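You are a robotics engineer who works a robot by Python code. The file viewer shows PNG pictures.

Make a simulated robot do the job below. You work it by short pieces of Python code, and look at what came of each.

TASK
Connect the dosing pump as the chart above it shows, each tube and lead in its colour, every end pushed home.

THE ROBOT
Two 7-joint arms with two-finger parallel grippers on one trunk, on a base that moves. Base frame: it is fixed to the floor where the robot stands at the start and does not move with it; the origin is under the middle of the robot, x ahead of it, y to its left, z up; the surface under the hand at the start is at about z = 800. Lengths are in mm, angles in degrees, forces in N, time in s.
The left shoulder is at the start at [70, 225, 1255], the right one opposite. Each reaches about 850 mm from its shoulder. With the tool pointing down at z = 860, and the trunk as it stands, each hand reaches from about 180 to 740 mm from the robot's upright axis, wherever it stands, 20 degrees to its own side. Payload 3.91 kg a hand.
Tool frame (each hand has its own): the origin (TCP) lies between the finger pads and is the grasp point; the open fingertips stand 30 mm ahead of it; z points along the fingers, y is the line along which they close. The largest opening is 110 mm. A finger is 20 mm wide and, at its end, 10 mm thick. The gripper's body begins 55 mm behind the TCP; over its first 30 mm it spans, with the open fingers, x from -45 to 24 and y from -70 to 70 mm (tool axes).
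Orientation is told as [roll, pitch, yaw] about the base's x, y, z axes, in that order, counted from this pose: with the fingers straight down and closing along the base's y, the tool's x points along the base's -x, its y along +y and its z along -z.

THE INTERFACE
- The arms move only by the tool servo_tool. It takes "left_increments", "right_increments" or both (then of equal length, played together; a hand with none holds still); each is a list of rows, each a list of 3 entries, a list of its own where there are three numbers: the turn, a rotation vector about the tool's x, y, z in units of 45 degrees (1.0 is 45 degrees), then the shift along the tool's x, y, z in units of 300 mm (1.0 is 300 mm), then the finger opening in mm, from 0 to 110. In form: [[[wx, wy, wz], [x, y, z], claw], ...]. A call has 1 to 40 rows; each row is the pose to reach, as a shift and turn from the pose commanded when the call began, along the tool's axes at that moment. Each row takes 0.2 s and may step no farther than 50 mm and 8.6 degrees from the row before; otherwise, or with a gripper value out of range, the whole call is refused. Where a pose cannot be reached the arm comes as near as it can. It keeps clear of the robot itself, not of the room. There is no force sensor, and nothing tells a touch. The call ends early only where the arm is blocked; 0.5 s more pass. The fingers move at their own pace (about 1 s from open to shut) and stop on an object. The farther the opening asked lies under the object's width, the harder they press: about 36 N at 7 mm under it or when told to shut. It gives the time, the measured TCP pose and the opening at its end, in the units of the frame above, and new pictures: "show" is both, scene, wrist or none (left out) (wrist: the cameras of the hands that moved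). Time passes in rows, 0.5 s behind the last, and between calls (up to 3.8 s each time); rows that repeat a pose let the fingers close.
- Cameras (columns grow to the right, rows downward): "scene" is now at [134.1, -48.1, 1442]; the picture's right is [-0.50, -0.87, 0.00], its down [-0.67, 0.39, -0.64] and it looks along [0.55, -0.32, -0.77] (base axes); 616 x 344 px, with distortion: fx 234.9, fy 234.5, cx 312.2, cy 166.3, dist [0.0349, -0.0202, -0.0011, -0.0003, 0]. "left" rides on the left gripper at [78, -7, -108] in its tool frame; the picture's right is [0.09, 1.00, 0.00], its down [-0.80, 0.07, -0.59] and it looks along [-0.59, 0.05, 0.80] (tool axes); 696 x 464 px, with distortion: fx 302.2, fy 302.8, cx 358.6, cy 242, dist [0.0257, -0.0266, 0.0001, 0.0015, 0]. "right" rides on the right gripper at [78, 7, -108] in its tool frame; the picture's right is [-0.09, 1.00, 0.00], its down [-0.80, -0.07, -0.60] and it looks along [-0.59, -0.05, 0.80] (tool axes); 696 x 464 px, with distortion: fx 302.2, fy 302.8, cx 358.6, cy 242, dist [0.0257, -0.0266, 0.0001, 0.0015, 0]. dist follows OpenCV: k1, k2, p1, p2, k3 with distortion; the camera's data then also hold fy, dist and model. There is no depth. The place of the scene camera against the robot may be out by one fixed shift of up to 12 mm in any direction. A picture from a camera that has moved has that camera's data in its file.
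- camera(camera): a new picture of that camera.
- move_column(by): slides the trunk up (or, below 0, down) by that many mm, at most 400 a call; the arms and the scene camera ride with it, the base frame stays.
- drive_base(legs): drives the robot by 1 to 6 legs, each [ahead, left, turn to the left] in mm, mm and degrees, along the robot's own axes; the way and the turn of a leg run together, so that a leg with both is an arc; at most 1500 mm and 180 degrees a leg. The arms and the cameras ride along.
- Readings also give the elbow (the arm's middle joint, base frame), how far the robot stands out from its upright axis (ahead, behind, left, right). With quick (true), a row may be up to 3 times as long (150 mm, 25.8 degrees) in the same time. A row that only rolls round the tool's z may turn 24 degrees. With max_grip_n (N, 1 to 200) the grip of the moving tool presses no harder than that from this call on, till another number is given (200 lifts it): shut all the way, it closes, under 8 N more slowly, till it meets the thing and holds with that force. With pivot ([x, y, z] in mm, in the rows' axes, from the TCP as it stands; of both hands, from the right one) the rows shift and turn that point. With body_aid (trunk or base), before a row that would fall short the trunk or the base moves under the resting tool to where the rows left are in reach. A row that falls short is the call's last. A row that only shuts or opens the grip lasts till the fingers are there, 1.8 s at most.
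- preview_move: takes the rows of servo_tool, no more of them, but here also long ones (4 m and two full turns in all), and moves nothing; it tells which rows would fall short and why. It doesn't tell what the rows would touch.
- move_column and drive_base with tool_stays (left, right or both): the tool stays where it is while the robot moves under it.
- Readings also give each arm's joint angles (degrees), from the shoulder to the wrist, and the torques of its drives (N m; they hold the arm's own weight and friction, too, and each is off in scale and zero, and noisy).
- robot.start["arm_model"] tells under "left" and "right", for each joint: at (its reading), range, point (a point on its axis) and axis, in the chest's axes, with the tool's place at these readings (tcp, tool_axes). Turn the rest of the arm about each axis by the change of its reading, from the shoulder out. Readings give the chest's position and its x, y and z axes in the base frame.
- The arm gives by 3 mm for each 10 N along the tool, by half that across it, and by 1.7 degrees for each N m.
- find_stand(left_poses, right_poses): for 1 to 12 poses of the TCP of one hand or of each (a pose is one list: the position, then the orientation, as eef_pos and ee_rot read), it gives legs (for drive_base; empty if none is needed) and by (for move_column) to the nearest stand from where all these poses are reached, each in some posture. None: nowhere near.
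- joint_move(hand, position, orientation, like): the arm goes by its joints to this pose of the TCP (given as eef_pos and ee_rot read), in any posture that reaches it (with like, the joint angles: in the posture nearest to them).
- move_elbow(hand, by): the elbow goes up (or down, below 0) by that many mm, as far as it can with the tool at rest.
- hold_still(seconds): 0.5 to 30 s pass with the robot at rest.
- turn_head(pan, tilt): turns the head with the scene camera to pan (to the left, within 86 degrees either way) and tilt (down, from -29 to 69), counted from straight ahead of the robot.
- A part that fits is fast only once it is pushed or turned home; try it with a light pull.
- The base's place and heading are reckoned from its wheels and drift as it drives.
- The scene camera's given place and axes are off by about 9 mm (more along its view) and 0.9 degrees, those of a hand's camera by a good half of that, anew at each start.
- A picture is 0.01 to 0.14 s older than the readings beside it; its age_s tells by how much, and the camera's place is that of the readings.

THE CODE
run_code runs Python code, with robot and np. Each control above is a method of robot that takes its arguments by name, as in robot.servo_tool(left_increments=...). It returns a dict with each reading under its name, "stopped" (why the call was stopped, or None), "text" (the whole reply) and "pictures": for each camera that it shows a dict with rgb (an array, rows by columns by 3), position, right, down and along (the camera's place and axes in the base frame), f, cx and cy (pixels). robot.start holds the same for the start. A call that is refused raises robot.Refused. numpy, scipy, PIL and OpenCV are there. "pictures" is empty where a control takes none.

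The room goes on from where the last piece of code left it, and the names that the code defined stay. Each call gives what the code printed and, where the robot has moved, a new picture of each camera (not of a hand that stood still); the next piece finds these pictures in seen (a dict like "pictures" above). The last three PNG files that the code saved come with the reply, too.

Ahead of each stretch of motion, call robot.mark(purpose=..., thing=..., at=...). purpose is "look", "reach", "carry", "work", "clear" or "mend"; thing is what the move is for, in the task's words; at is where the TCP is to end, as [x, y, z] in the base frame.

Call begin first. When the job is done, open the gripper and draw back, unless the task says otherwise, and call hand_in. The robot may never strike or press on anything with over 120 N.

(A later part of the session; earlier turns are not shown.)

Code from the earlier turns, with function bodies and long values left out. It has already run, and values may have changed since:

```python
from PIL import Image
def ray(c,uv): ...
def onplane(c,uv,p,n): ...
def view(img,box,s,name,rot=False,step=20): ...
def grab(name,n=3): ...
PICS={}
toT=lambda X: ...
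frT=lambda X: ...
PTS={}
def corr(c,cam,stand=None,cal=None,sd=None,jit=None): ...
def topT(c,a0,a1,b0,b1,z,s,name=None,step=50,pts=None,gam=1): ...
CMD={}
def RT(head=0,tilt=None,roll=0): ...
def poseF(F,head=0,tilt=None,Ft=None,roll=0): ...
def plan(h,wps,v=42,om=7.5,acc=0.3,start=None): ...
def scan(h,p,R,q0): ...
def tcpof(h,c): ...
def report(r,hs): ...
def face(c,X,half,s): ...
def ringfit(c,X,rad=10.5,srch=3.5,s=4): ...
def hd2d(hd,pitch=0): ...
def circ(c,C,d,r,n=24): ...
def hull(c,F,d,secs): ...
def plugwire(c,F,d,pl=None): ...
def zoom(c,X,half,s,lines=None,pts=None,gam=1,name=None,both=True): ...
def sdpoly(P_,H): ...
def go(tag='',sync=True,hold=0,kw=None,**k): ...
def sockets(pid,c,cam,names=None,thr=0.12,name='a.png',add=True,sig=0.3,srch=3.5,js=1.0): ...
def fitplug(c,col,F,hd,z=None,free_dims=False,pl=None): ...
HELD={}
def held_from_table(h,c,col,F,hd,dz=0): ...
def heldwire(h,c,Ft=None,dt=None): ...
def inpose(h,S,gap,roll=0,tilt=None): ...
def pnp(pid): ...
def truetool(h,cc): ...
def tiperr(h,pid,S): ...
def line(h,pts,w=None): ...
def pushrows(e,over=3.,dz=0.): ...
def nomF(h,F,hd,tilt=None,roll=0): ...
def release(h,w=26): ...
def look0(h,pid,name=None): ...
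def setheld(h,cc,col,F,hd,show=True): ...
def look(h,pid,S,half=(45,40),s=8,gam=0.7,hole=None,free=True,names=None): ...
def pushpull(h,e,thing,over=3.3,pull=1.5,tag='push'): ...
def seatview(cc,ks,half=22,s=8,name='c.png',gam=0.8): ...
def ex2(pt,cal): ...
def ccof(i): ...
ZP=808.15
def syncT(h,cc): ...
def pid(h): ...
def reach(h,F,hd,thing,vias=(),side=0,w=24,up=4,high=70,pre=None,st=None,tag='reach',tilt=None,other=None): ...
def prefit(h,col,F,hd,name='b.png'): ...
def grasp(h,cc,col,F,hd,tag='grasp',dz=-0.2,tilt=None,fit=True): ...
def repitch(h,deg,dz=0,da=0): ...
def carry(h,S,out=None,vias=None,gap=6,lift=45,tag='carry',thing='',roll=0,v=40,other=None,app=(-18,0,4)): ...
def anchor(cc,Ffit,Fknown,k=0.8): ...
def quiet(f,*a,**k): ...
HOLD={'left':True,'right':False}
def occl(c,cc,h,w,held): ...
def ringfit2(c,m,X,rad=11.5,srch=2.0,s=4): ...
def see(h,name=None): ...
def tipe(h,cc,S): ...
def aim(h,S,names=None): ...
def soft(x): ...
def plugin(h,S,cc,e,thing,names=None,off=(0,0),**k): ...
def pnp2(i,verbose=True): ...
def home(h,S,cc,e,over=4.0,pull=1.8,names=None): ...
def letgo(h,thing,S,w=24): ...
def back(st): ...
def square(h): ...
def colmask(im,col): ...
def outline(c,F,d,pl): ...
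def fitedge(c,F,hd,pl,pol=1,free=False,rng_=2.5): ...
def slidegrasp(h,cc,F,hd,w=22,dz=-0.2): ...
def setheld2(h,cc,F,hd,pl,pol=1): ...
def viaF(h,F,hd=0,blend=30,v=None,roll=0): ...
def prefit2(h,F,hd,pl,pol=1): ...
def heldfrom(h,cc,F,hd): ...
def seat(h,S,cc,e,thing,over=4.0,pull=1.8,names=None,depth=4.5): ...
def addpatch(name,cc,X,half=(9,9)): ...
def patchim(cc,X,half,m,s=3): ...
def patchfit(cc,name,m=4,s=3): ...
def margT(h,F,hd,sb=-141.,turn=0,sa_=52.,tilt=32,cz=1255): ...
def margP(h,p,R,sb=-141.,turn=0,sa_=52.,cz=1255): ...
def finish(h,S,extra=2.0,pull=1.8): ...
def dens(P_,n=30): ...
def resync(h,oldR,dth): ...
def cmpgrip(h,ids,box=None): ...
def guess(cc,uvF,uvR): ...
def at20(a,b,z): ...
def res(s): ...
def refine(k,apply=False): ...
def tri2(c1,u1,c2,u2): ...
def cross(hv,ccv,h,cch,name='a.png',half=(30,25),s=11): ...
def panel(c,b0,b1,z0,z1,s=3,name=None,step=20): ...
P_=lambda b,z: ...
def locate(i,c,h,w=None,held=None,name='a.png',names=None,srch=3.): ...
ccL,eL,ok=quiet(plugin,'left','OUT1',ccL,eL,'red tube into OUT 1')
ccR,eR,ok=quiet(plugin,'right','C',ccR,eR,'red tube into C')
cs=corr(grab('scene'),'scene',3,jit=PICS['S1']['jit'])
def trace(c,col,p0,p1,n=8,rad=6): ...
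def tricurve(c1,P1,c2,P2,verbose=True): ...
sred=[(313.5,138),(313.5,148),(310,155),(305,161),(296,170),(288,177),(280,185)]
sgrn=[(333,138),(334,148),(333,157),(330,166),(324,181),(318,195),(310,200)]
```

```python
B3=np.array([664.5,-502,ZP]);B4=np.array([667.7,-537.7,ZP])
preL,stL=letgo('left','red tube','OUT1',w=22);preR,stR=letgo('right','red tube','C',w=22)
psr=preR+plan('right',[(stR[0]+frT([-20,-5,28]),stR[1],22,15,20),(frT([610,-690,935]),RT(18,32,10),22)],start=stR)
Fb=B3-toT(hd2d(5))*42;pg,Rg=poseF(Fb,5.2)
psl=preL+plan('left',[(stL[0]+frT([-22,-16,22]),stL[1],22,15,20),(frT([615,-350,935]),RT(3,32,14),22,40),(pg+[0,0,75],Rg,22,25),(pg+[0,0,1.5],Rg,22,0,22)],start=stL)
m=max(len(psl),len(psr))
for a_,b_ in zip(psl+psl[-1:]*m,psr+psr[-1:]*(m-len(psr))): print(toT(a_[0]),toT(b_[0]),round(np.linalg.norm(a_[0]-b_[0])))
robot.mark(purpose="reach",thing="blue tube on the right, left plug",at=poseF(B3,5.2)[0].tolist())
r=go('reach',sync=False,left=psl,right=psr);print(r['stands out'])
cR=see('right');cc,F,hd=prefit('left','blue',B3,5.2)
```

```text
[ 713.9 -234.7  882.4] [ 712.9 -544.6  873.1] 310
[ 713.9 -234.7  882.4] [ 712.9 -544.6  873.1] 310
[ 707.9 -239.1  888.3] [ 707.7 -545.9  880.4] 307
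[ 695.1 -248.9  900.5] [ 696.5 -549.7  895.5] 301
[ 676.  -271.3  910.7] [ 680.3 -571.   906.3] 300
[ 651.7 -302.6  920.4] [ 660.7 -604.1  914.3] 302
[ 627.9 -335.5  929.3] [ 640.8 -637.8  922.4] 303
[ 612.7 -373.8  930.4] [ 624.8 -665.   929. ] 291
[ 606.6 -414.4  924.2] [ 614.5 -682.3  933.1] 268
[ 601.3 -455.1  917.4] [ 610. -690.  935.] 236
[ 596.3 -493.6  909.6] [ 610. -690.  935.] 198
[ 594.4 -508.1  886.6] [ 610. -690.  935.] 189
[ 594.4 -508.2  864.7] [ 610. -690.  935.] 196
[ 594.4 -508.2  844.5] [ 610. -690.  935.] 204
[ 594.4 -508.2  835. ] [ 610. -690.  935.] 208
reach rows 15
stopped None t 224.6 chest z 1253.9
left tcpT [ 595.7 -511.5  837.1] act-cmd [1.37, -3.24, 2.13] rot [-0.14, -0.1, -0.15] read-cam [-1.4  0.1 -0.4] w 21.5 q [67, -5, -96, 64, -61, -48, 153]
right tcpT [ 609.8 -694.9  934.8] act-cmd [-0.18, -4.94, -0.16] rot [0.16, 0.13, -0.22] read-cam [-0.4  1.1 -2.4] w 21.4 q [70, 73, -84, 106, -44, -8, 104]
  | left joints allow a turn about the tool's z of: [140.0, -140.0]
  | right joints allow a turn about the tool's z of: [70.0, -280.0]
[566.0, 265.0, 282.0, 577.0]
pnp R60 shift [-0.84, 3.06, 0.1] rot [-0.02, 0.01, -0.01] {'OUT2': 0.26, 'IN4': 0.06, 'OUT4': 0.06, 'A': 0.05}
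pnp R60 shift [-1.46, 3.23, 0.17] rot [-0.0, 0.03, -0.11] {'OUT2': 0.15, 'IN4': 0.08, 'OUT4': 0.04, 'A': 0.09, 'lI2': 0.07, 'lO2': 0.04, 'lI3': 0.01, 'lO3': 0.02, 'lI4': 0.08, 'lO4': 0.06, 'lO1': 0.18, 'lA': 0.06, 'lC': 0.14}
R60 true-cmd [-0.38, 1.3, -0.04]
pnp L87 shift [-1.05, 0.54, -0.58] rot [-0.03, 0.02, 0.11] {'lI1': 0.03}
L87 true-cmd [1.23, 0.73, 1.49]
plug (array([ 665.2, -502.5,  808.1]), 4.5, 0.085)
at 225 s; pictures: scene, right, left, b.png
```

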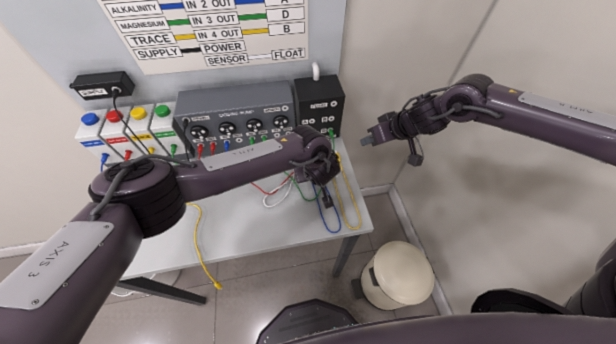

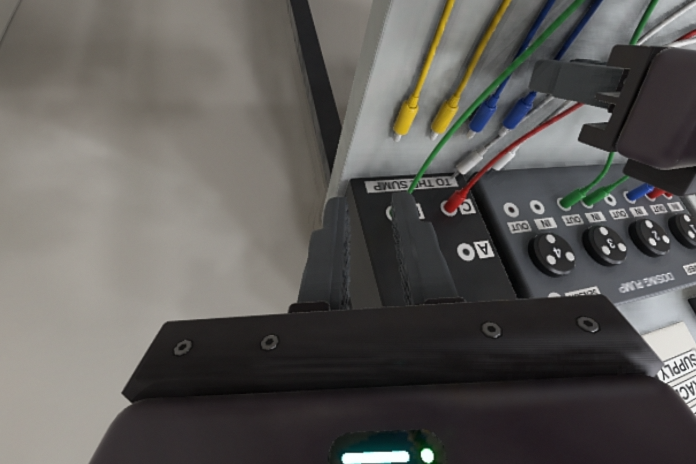

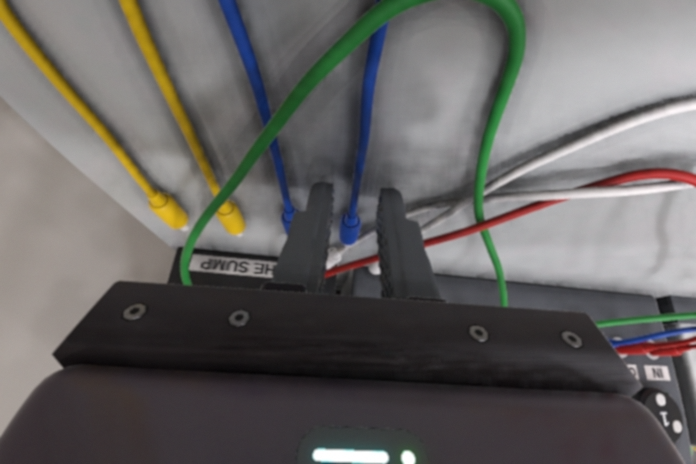

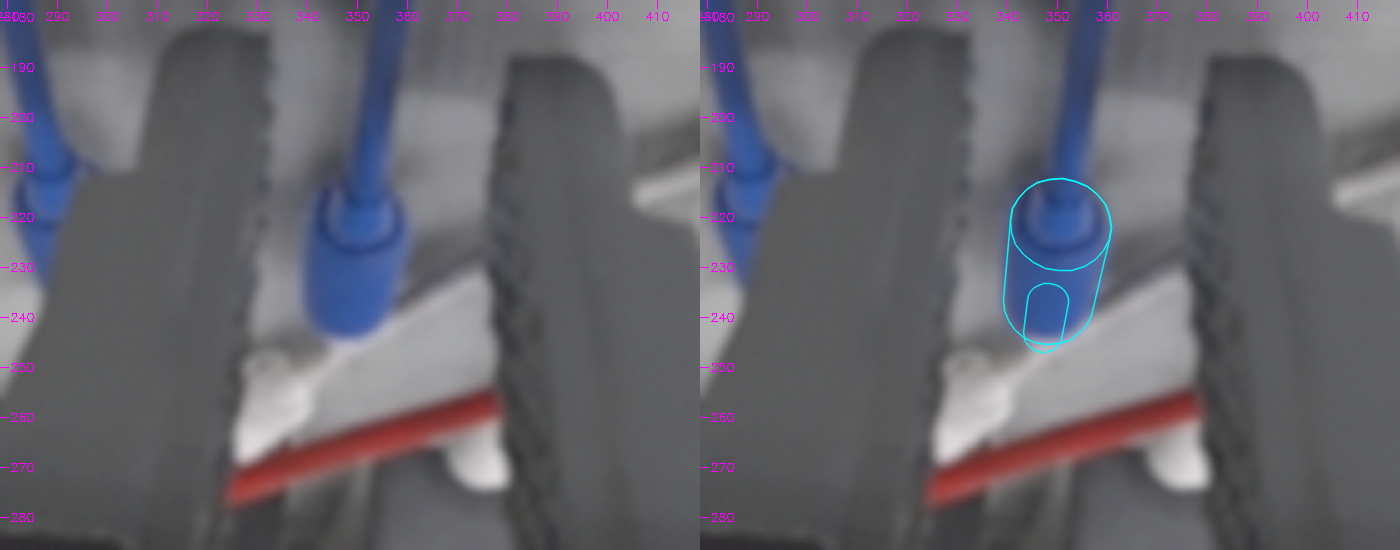

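```python
a_=topT(cR,580,750,-600,-420,805,4.2,step=20);b_=topT(ccof('R57'),580,750,-600,-420,805,4.2,step=20)
Image.fromarray(np.hstack([a_,b_])).save('a.png')
for uv in[(345,247),(360,238),(374,231),(408,216),(440,208)]: print(uv,toT(onplane(cc,uv,[0,0,804.5],[0,0,1])))
```

```text
(345, 247) [ 695.1 -501.1  804.5]
(360, 238) [ 673.5 -493.1  804.5]
(374, 231) [ 658.5 -486.2  804.5]
(408, 216) [ 631.1 -471.7  804.5]
(440, 208) [ 616.9 -458.   804.5]
at 225 s; pictures: a.png
```

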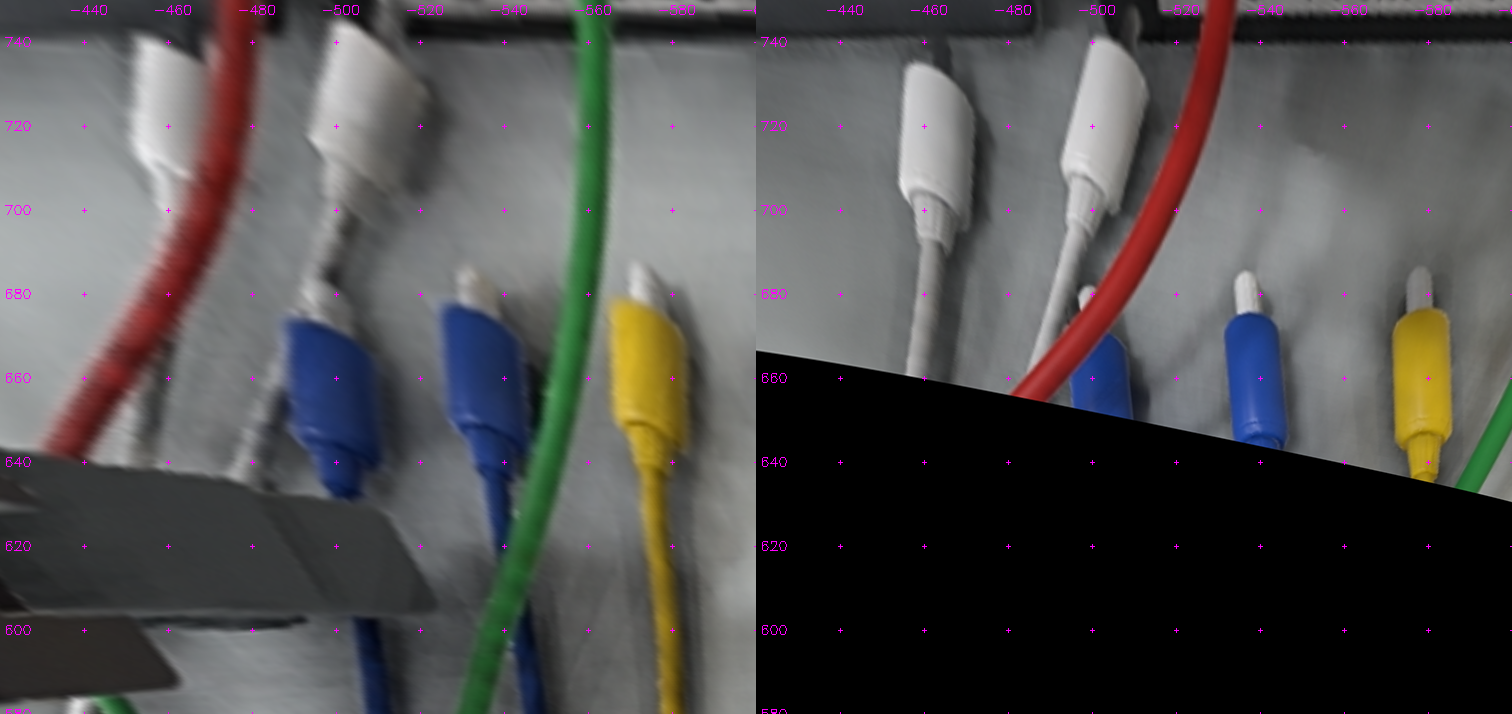

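```python
F=np.array([664.5,-502.6,ZP]);hd=5.0
cc=slidegrasp('left',cc,F,hd,w=18.5)
setheld('left',cc,'blue',F,hd);HOLD['left']=True
cmpgrip('left',['L72','L78'])
```

```text
grasp rows 9
stopped None t 227.1 chest z 1253.9
left tcpT [ 634.3 -509.5  834.1] act-cmd [-1.87, -4.43, 0.86] rot [-0.23, 0.15, 0.12] read-cam [-0.1 -0.3 -1.8] w 11.5 q [68, -8, -96, 55, -56, -43, 145]
  | left joints allow a turn about the tool's z of: [120.0, -130.0]
pnp L88 shift [-0.36, -0.03, -0.73] rot [-0.03, 0.02, 0.03] {'lO1': 0.02}
L88 true-cmd [-1.3, -1.15, 0.07]
held (array([ 663.3, -504.1,  808.1]), 4.3, 0.095) Ft [-10.9  -0.4  36.4] dt [-0.85, -0.016, 0.527]
at 227 s; pictures: scene, left, b.png, a.png
```

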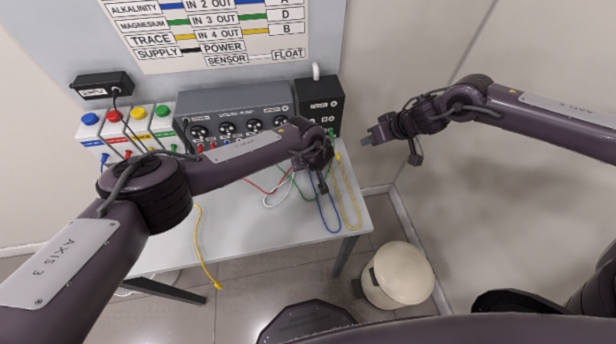

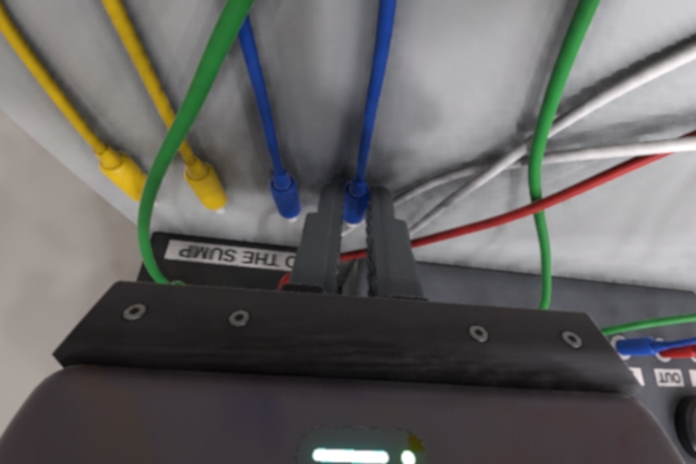

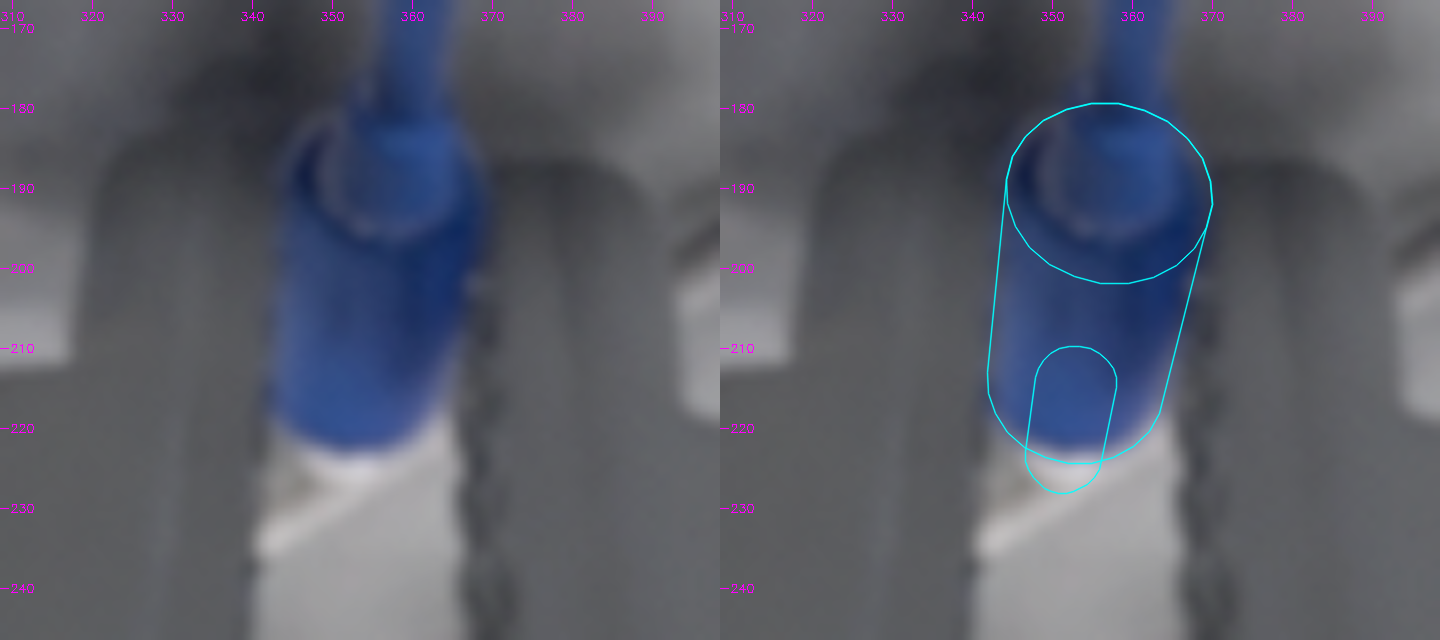

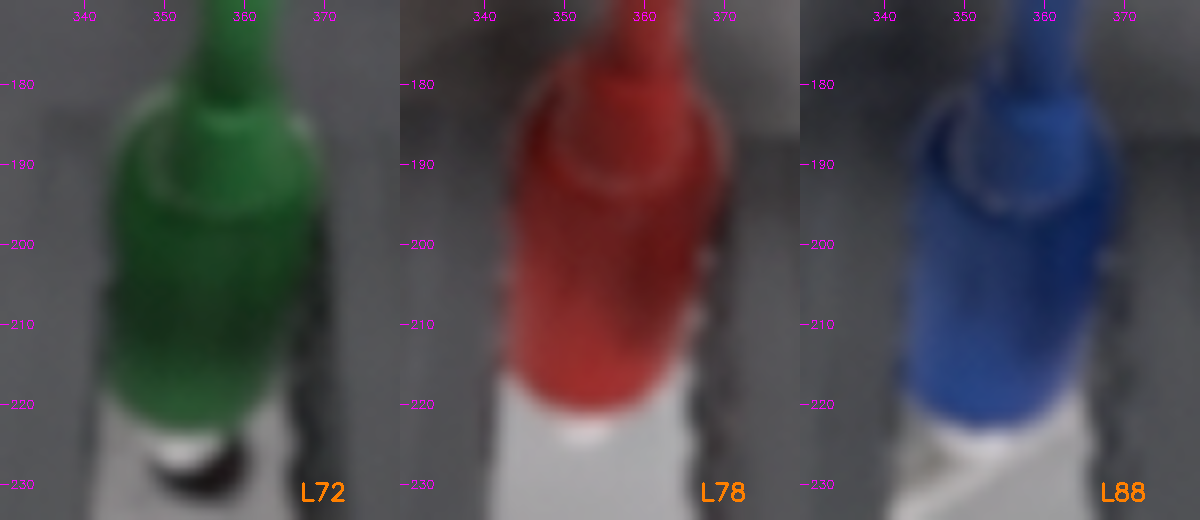

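```python
d=np.array([-0.845,-0.005,0.535]);HELD['left']=(np.array([-10.9,-0.2,36.9]),d/np.linalg.norm(d))
syncT('left',cc);syncT('right',cR);p0,R0_=CMD['left']
psl=plan('left',[(p0+frT([-44,-4,10]),R0_,2,12,22),(p0+frT([-50,0,62]),R0_,2,22,28),viaF('left',[628,-402,888],18,0,roll=-25)])
pg,Rg=poseF(B4,5.3)
psr=plan('right',[(pg+frT([-22,0,70]),Rg,22,0,26)],v=34)
psr=[(CMD['right'][0],CMD['right'][1],22)]*(len(psl)+1-len(psr))+psr
for a_,b_ in zip(psl+psl[-1:]*2,psr): print(toT(a_[0]),toT(b_[0]),round(np.linalg.norm(a_[0]-b_[0])))
robot.mark(purpose="reach",thing="blue tube on the right, right plug (left hand holds the other aside)",at=pg.tolist())
r=go('aside',sync=False,left=psl,right=psr)
cL=see('left');cc,F,hd=prefit('right','blue',B4,5.3)
```

```text
[ 626.6 -507.   835.2] [ 609.6 -688.7  935. ] 208
[ 608.6 -508.6  839.3] [ 609.6 -688.7  935. ] 204
[ 590.9 -509.6  849.9] [ 609.6 -688.7  935. ] 199
[ 587.2 -507.7  875.3] [ 610.  -681.2  933.4] 184
[ 586.7 -491.2  897. ] [ 610.9 -664.1  929.7] 178
[ 589.6 -465.3  901.4] [ 612.2 -639.6  924.5] 177
[ 592.6 -439.5  905.2] [ 613.5 -614.5  919.2] 177
[ 594.9 -419.3  908.1] [ 614.8 -589.5  913.9] 171
[ 596.4 -406.3  910. ] [ 616.1 -565.   908.7] 160
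[ 597.1 -400.6  910.9] [ 617.  -547.8  905.1] 149
[ 597.1 -400.6  910.9] [ 617.4 -540.3  903.5] 141
aside rows 11
stopped None t 229.8 chest z 1252.7
left tcpT [ 596.9 -402.8  911.1] act-cmd [-0.21, -2.18, 0.18] rot [-0.34, -0.26, -0.15] read-cam [ 0.2 -0.4 -1.8] w 11.5 q [58, 30, -79, 101, -46, -52, 152]
right tcpT [ 617.9 -546.3  902.1] act-cmd [0.52, -5.99, -1.39] rot [-0.19, 0.25, -0.46] read-cam [1.7 2.6 1.1] w 21.4 q [71, 42, -88, 101, -59, -41, 134]
  | left joints allow a turn about the tool's z of: [360.0, -150.0]
  | right joints allow a turn about the tool's z of: [210.0, -330.0]
pnp L89 shift [-1.05, 0.79, -0.72] rot [-0.01, 0.04, 0.03] {'OUT4': 0.04, 'A': 0.02}
pnp L89 shift [-1.37, 1.21, -0.67] rot [-0.04, 0.04, -0.03] {'OUT4': 0.03, 'A': 0.12, 'lO4': 0.12, 'lA': 0.05, 'lC': 0.1, 'lB': 0.3}
L89 true-cmd [-0.77, 2.16, -0.59]
pnp R61 shift [0.59, 3.52, 1.35] rot [-0.07, -0.06, -0.1] {'OUT2': 0.08, 'IN4': 0.17, 'OUT4': 0.31, 'A': 0.14, 'B': 0.17}
pnp R61 shift [0.58, 3.6, 1.27] rot [-0.07, -0.07, -0.11] {'OUT2': 0.12, 'IN4': 0.1, 'OUT4': 0.37, 'A': 0.2, 'B': 0.26, 'lO2': 0.1, 'lI3': 0.06, 'lO3': 0.06, 'lI4': 0.08, 'lA': 0.07, 'lC': 0.24}
R61 true-cmd [2.19, 0.56, 0.02]
plug (array([ 662.3, -540.5,  808.1]), 1.6, 0.242)
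at 230 s; pictures: scene, right, left, b.png
```

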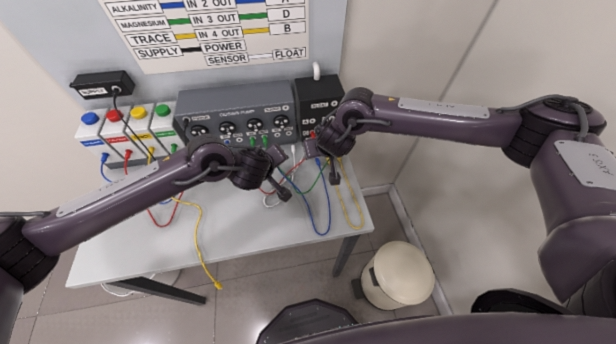

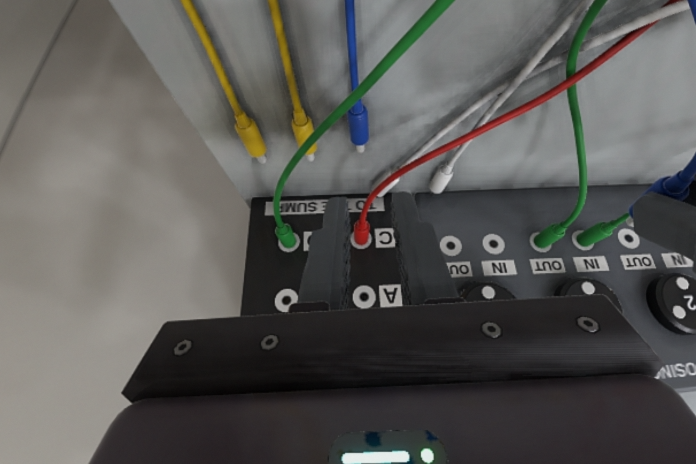

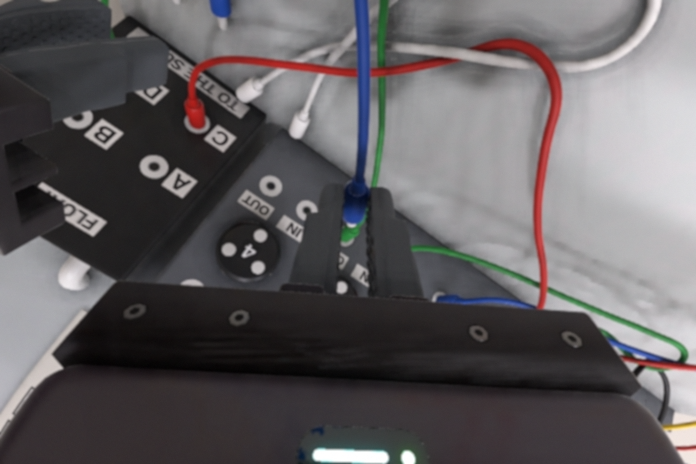

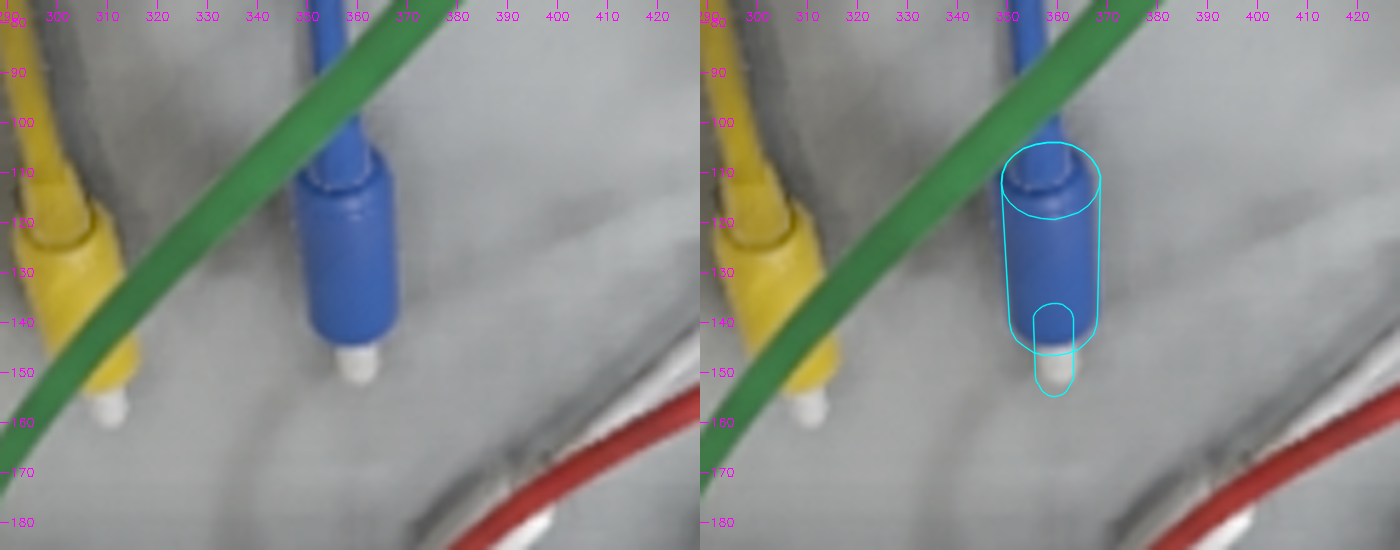

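```python
cs=corr(grab('scene'),'scene',3,jit=PICS['S1']['jit']);view(cs['rgb'],(240,120,380,250),8,'a.png',step=10)
Fg,hg=guess(cc,(359.3,137.5),(357.2,109));print(Fg,hg)
red=tricurve(cc,[(363,215),(372,195),(395,174),(430,155),(470,135),(520,110)],cL,[(192,100),(192,75),(205,64),(235,60),(300,67),(355,72),(420,66),(470,52)])
```

```text
[ 660.4 -540.5  808.1] 3.7658758903516443
(363, 215) -> [ 700. -539.  847.] miss 0.2 [192.  89.]
(372, 195) -> [ 678. -533.  843.] miss 0.1 [198.  70.]
(395, 174) -> [ 663. -518.  837.] miss 0.1 [223.  62.]
(430, 155) -> [ 647. -498.  835.] miss 0.1 [252.  62.]
(470, 135) -> [ 634. -478.  832.] miss 0.0 [287.  66.]
(520, 110) -> [ 618. -456.  829.] miss 0.1 [328.  70.]
at 230 s; pictures: a.png
```

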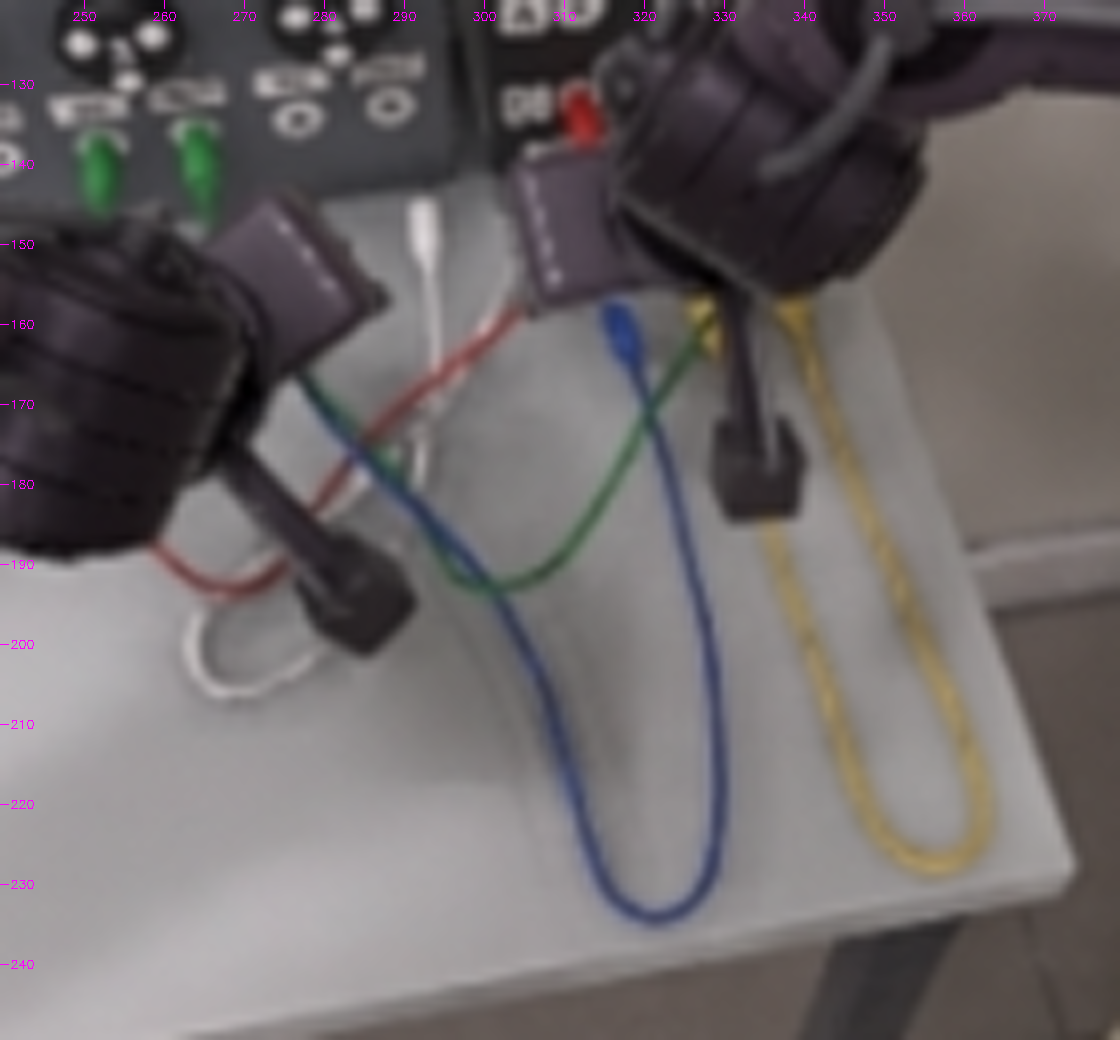

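```python
grn=tricurve(cs,[(328,159),(324,166),(321,171),(317,178.5),(313,185)],cc,[(278,200),(285,175),(300,155),(330,122),(358,95),(400,50),(445,5)])
def handboxes(w):
    y=w/2
    return [((-10,10),(y,y+10),(9,30)),((-10,10),(-y-10,-y),(9,30)),((-10,10),(y,y+18),(-55,9)),((-10,10),(-y-18,-y),(-55,9)),((-10,10),(-y,y),(-55,25)),((-45,24),(-70,70),(-130,-55))]
def clear(p,R,w,cable):
    Q=(np.array([frT(q) for q in dens(cable,8)])-p)@R;out=[]
    for B in handboxes(w):
        B=np.array(B,float);d=np.maximum(B[:,0]-Q,Q-B[:,1]);sd=np.where(d.max(1)<0,d.max(1),np.linalg.norm(np.maximum(d,0),axis=1));out.append(sd.min()-2)
    return np.round(out).astype(int).tolist()
pg,Rg=poseF(Fg,3.7)
print('tipL tipR wideL wideR between body')
for off in[(0,0,0),(0,0,15),(0,0,25),(-3,0,35),(-6,0,45),(-10,0,60)]: print(off,'green',clear(pg+frT(off),Rg,20,grn),'red',clear(pg+frT(off),Rg,20,red))
```

```text
(328, 159) -> [ 629. -572.  842.] miss 0.1 [305. 150.]
(324, 166) -> [ 604. -554.  844.] miss 0.3 [336. 117.]
(321, 171) -> [ 585. -541.  847.] miss 0.2 [366.  86.]
(317, 178.5) -> [ 558. -523.  852.] miss 0.1 [426.  24.]
(313, 185) -> [ 555. -511.  823.] miss 12.1 [445.   5.]
tipL tipR wideL wideR between body
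(0, 0, 0) green [37, 19, 18, -5, 4, 18] red [15, 34, 11, 35, 21, 55]
(0, 0, 15) green [30, 9, 24, -2, 10, 32] red [9, 28, 14, 34, 15, 67]
(0, 0, 25) green [29, 7, 28, 2, 14, 42] red [6, 26, 22, 37, 15, 76]
(-3, 0, 35) green [30, 9, 30, 12, 16, 51] red [13, 28, 31, 43, 21, 85]
(-6, 0, 45) green [32, 11, 33, 21, 18, 61] red [23, 33, 41, 51, 30, 95]
(-10, 0, 60) green [36, 21, 42, 36, 27, 74] red [37, 44, 55, 64, 44, 110]
at 230 s; pictures: none, as the robot has not moved
```

```python
syncT('right',cc)
robot.mark(purpose="reach",thing="blue tube on the right, right plug",at=pg.tolist())
r=go('reach',sync=False,right=plan('right',[(pg+frT([-2,2,34]),Rg,21,12,22),(pg+frT([0,1,4]),Rg,21,0,14)]))
cc,F,hd=prefit('right','blue',Fg,3.7)
```

```text
reach rows 5
stopped None t 231.2 chest z 1253.8
right tcpT [ 630.7 -547.6  836.2] act-cmd [-1.33, -6.3, -1.25] rot [-0.24, 0.23, -0.47] read-cam [-0.6  0.6  1. ] w 21.4 q [66, 39, -93, 93, -45, -42, 126]
  | right joints allow a turn about the tool's z of: [190.0, -330.0]
pnp R62 shift [-0.48, 1.97, 1.3] rot [0.02, -0.05, 0.04] {'OUT2': 0.05}
R62 true-cmd [-0.86, -0.93, 0.29]
plug (array([ 663.9, -541.1,  808.1]), 1.1, 0.294)
at 231 s; pictures: scene, right, b.png
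```

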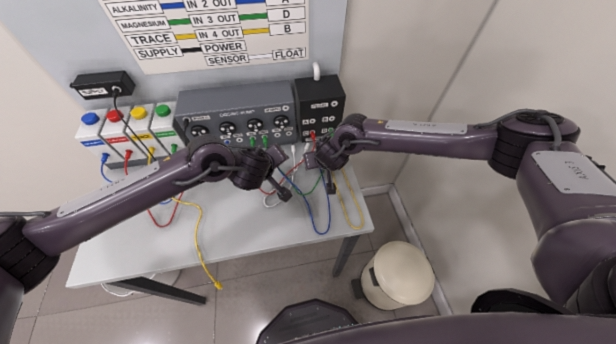

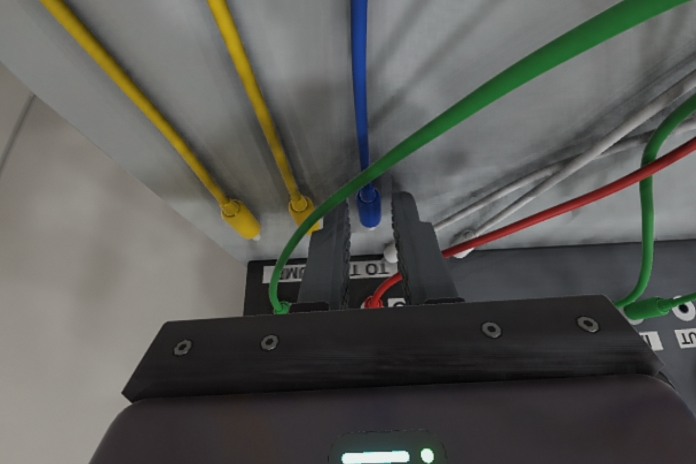

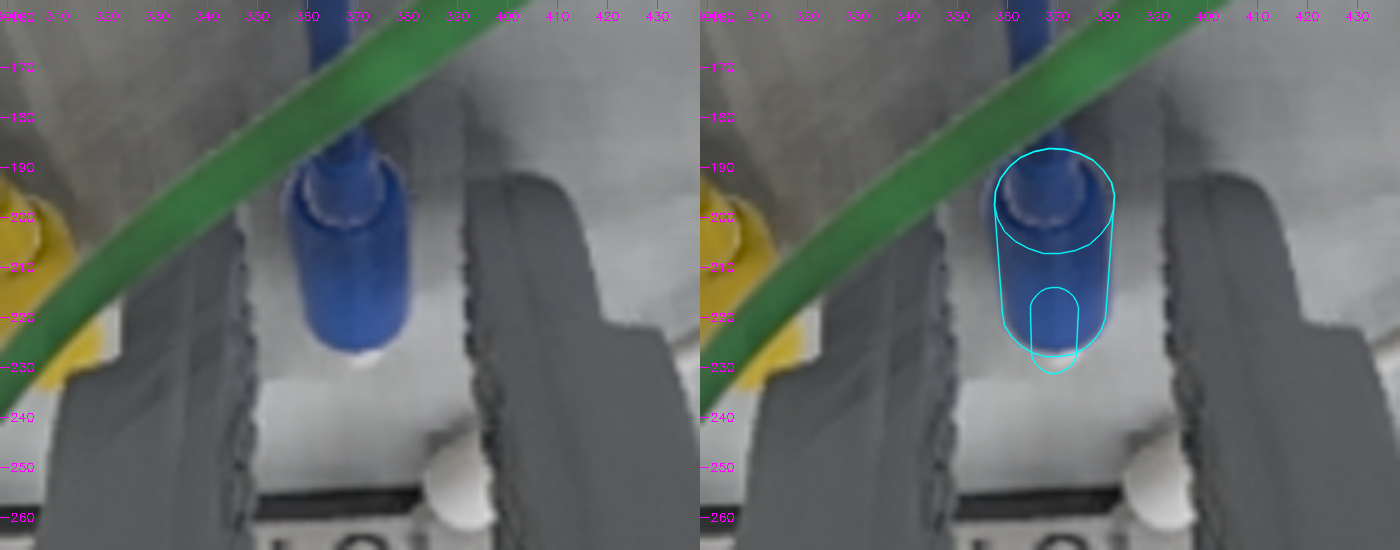

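```python
F=np.array([661.6,-541.2,ZP])
cc=grasp('right',cc,'blue',F,4.0,dz=0.,fit=False);HOLD['right']=True
cmpgrip('right',['R45','R52'])
```

```text
grasp rows 4
stopped None t 232.9 chest z 1253.8
right tcpT [ 632.1 -547.6  830.9] act-cmd [-1.13, -4.46, -2.56] rot [0.01, 0.28, -0.47] read-cam [-1.1  0.4  0.9] w 11.2 q [66, 39, -93, 92, -44, -41, 125]
  | right joints allow a turn about the tool's z of: [190.0, -330.0]
pnp R63 shift [-0.16, 1.66, 1.48] rot [0.02, -0.06, 0.02] {'OUT2': 0.03}
R63 true-cmd [-0.23, 0.53, -0.94]
at 233 s; pictures: scene, right, a.png
```

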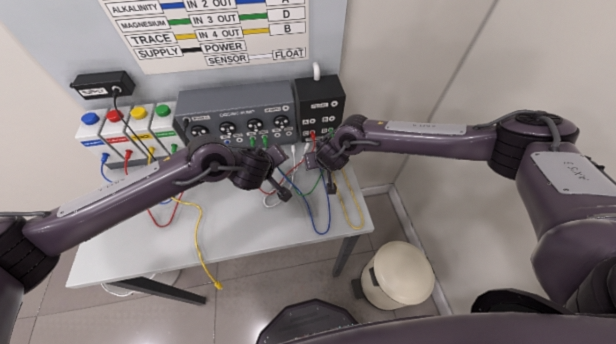

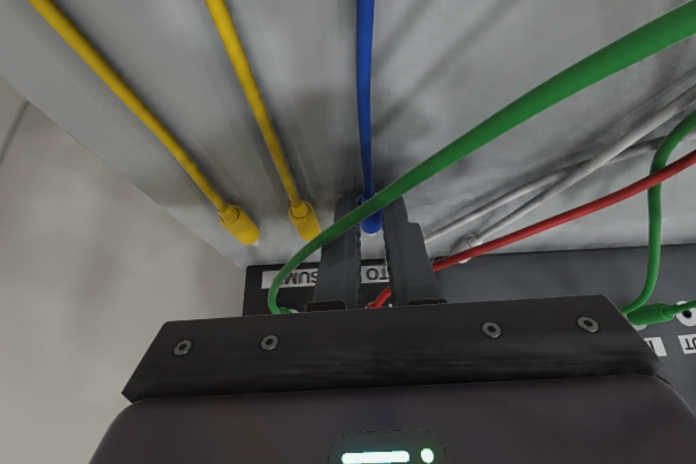

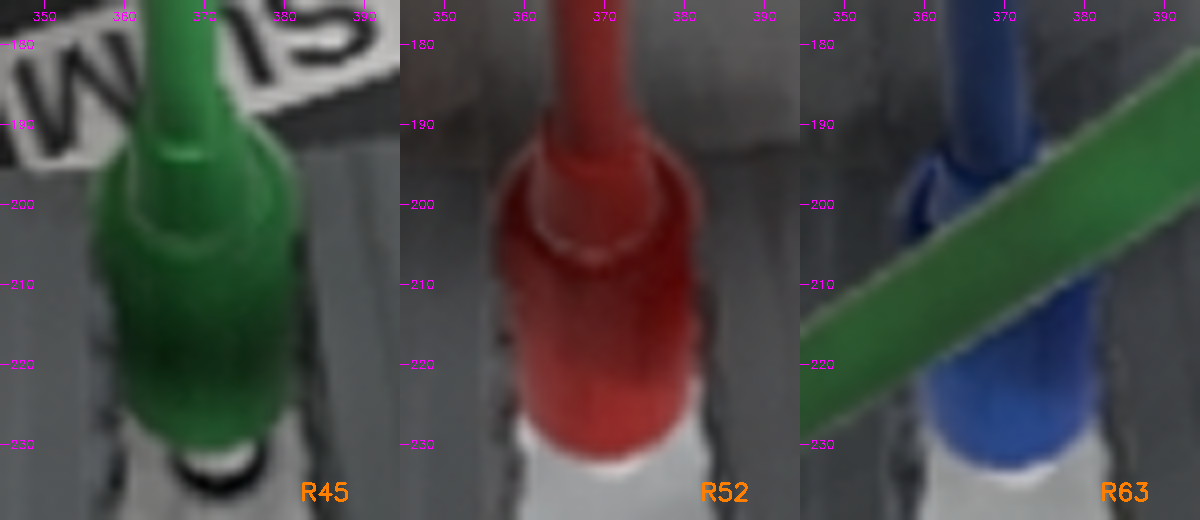

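```python
d=np.array([-0.843,0,0.538]);HELD['right']=(np.array([-11.6,0,36.2]),d/np.linalg.norm(d))
syncT('right',cc);cL=see('left');syncT('left',cL);p0,R0_=CMD['right']
pR,RR=inpose('right',PTS['A'],4,8);pL,RL=inpose('left',PTS['OUT2'],4,-8)
psr=plan('right',[(p0+frT([-8,-3,62]),R0_,2,20,24),(pR+frT([-26,0,0]),RR,2,16,24),(pR,RR,2,0,10)],v=32)
psl=plan('left',[viaF('left',[665,-315,890],6,25,roll=-12),(pL+frT([-18,0,12]),RL,2,14,24),(pL,RL,2,0,10)],v=32)
m=max(len(psl),len(psr))
for a_,b_ in zip(psl+psl[-1:]*m,psr+psr[-1:]*(m-len(psr))): print(toT(a_[0]),toT(b_[0]),round(np.linalg.norm(a_[0]-b_[0])))
robot.mark(purpose="carry",thing="blue tube to OUT 2 and A",at=pL.tolist())
r=go('carry',sync=False,left=psl,right=psr);print(r['stands out'])
ccR,eR=aim('right','A');Image.open('b.png').save('c.png')
ccL,eL=aim('left','OUT2')
```

```text
pnp L90 shift [-1.28, 1.05, -0.81] rot [0.01, 0.01, -0.0] {'OUT4': 0.06, 'A': 0.1, 'FLOAT': 0.17}
pnp L90 shift [-1.52, 1.08, -0.73] rot [0.02, 0.01, -0.0] {'OUT4': 0.05, 'A': 0.2, 'FLOAT': 0.13, 'lO4': 0.13, 'lA': 0.1, 'lC': 0.13, 'lB': 0.27, 'lF': 0.28}
L90 true-cmd [-0.61, 2.0, -0.7]
[ 599.3 -392.4  910.5] [ 632.2 -543.   839. ] 170
[ 605.6 -378.5  911.2] [ 630.3 -543.7  853.6] 177
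[ 615.6 -356.7  912.4] [ 627.6 -544.7  874.9] 192
[ 628.2 -329.6  913.7] [ 631.8 -545.2  896.2] 216
[ 646.  -310.2  909.7] [ 648.3 -544.6  910.9] 234
[ 665.7 -301.6  901.2] [ 665.8 -543.8  921.8] 243
[ 680.7 -297.8  893.5] [ 679.1 -543.6  925.2] 248
[ 689.5 -297.5  887.8] [ 688.5 -543.6  925.3] 249
[ 695.  -297.5  884.2] [ 694.9 -543.6  925.3] 250
carry rows 9
stopped None t 235.1 chest z 1251.5
left tcpT [ 695.2 -301.5  884.7] act-cmd [0.25, -3.97, 0.51] rot [-0.47, -0.09, -0.15] read-cam [ 0.3 -0.9 -1.9] w 11.4 q [67, 32, -82, 79, -47, -31, 120]
right tcpT [ 694.3 -549.7  923.4] act-cmd [-0.58, -6.08, -1.96] rot [-0.06, 0.21, -0.1] read-cam [-1.1  2.3  0. ] w 11.2 q [72, 40, -83, 88, -54, -32, 130]
  | left joints allow a turn about the tool's z of: [330.0, -160.0]
  | right joints allow a turn about the tool's z of: [180.0, -330.0]
[667.0, 265.0, 437.0, 473.0]
pnp R64 shift [-1.0, 1.82, 1.85] rot [0.03, -0.05, 0.01] {'IN4': 0.04, 'OUT4': 0.04, 'A': 0.2, 'B': 0.01}
pnp R64 shift [-1.1, 2.51, 2.0] rot [-0.05, -0.02, -0.16] {'IN4': 0.14, 'OUT4': 0.04, 'A': 0.04, 'B': 0.03, 'lI3': 0.18, 'lO3': 0.11, 'lI4': 0.04, 'lO4': 0.15, 'lC': 0.04, 'lD': 0.09, 'lB': 0.14}
socket-tip A [5.12, 0.44, -0.14] socket-F [19.12, 0.4, -0.18] yaw -0.2 pitch -0.2 n 11
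pnp L91 shift [-0.04, 0.5, -0.24] rot [-0.07, 0.0, -0.06] {'OUT2': 0.4, 'IN4': 0.19, 'OUT4': 0.13}
pnp L91 shift [0.06, 0.93, -0.32] rot [-0.12, 0.0, -0.15] {'OUT2': 0.53, 'IN4': 0.17, 'OUT4': 0.02, 'lI3': 0.06, 'lO3': 0.07, 'lI4': 0.07, 'lO4': 0.1, 'lC': 0.28}
socket-tip OUT2 [3.22, 0.15, -0.45] socket-F [17.22, 0.04, -0.41] yaw -0.5 pitch 0.1 n 8
at 235 s; pictures: scene, right, left, c.png, a.png, b.png
```

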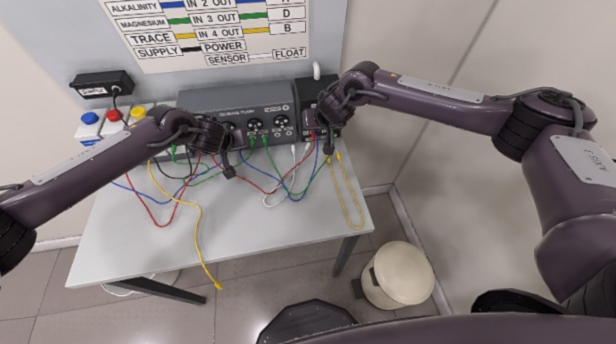

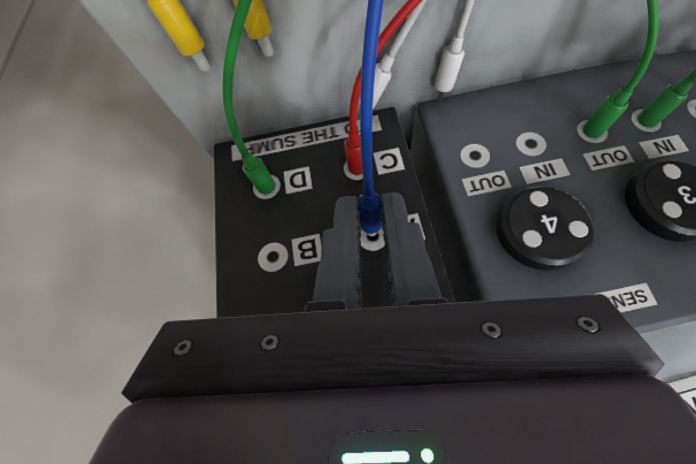

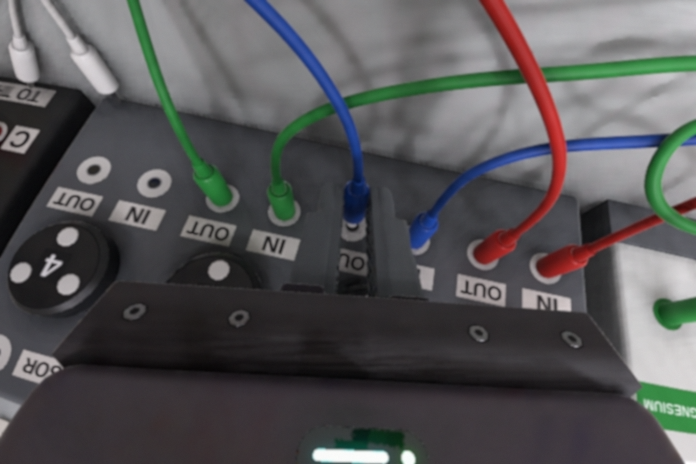

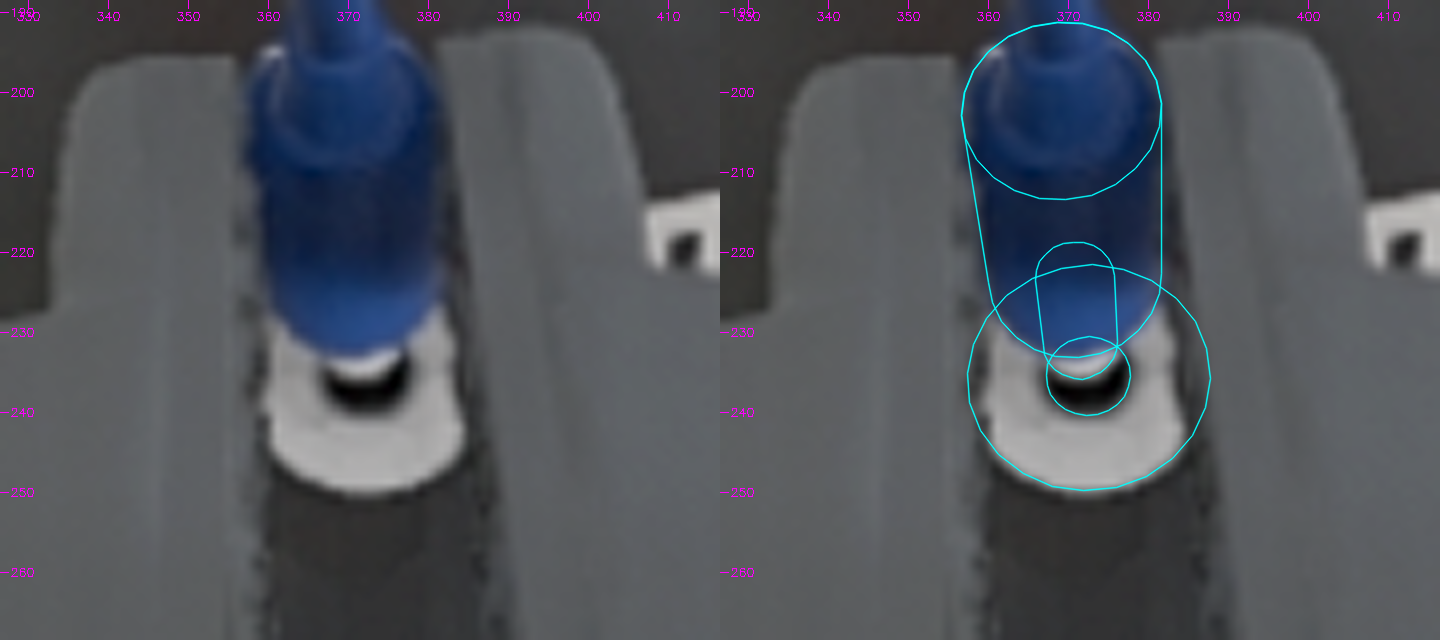

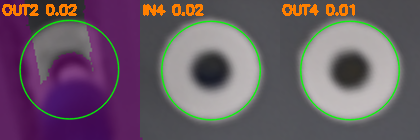

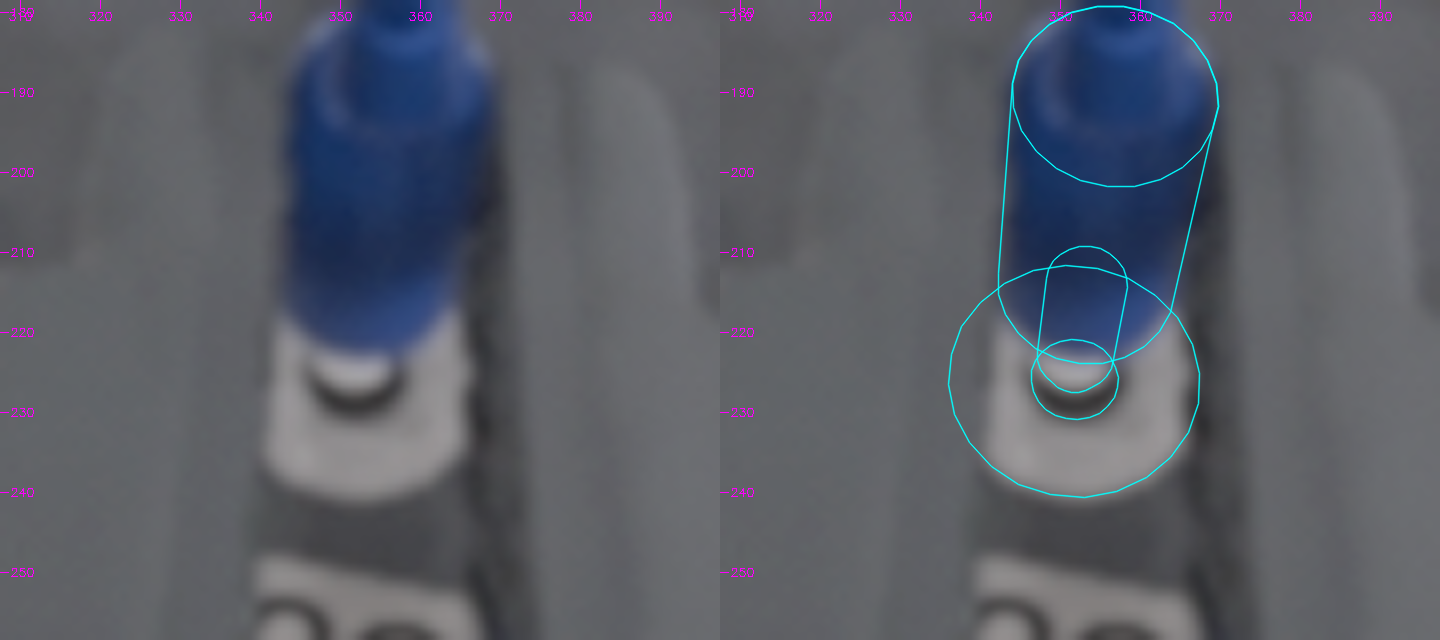

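```python
ccL,eL,ok=quiet(seat,'left','OUT2',ccL,np.array([eL[0],soft(eL[1]),soft(eL[2])*.5]),'blue tube into OUT 2');print(ok)
Image.open('b.png').save('d.png')
if ok:
    ccR,eR=quiet(aim,'right','A')
    ccR,eR,ok=quiet(plugin,'right','A',ccR,eR,'blue tube into A');print(ok)
    Image.open('d.png').save('c.png')
```

```text
socket-tip OUT2 [-2.96, 0.15, 0.0] socket-F [11.04, 0.07, 0.01] yaw -0.3 pitch 0.0 n 7
ENTERED gap 11.04 give 1.49
socket-tip OUT2 [-13.04, 0.22, -0.12] socket-F [0.96, 0.09, -0.19] yaw -0.5 pitch -0.3 n 7
PUSHED gap 0.96 give 4.83
socket-tip OUT2 [-12.99, 0.21, -0.23] socket-F [1.01, 0.11, -0.17] yaw -0.4 pitch 0.2 n 7
PULLED gap 1.01 moved 0.04 stretch 1.53
True
socket-tip A [5.15, 0.71, 0.21] socket-F [19.15, 0.66, 0.17] yaw -0.2 pitch -0.2 n 11
socket-tip A [0.65, -0.07, -0.54] socket-F [14.65, -0.12, -0.57] yaw -0.2 pitch -0.1 n 11
MOUTH [0.65, -0.07, -0.54]
socket-tip A [-3.15, -0.14, 0.08] socket-F [10.85, -0.2, 0.0] yaw -0.2 pitch -0.3 n 10
ENTERED gap 10.85 give 1.27
socket-tip A [-12.72, -0.25, 1.43] socket-F [1.28, -0.31, 1.17] yaw -0.2 pitch -1.0 n 10
PUSHED gap 1.28 give 4.97
socket-tip A [-12.96, -0.18, 1.27] socket-F [1.04, -0.26, 1.15] yaw -0.4 pitch -0.5 n 10
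PULLED gap 1.04 moved -0.24 stretch 1.80
True
at 242 s; pictures: scene, right, left, a.png, b.png, c.png
```

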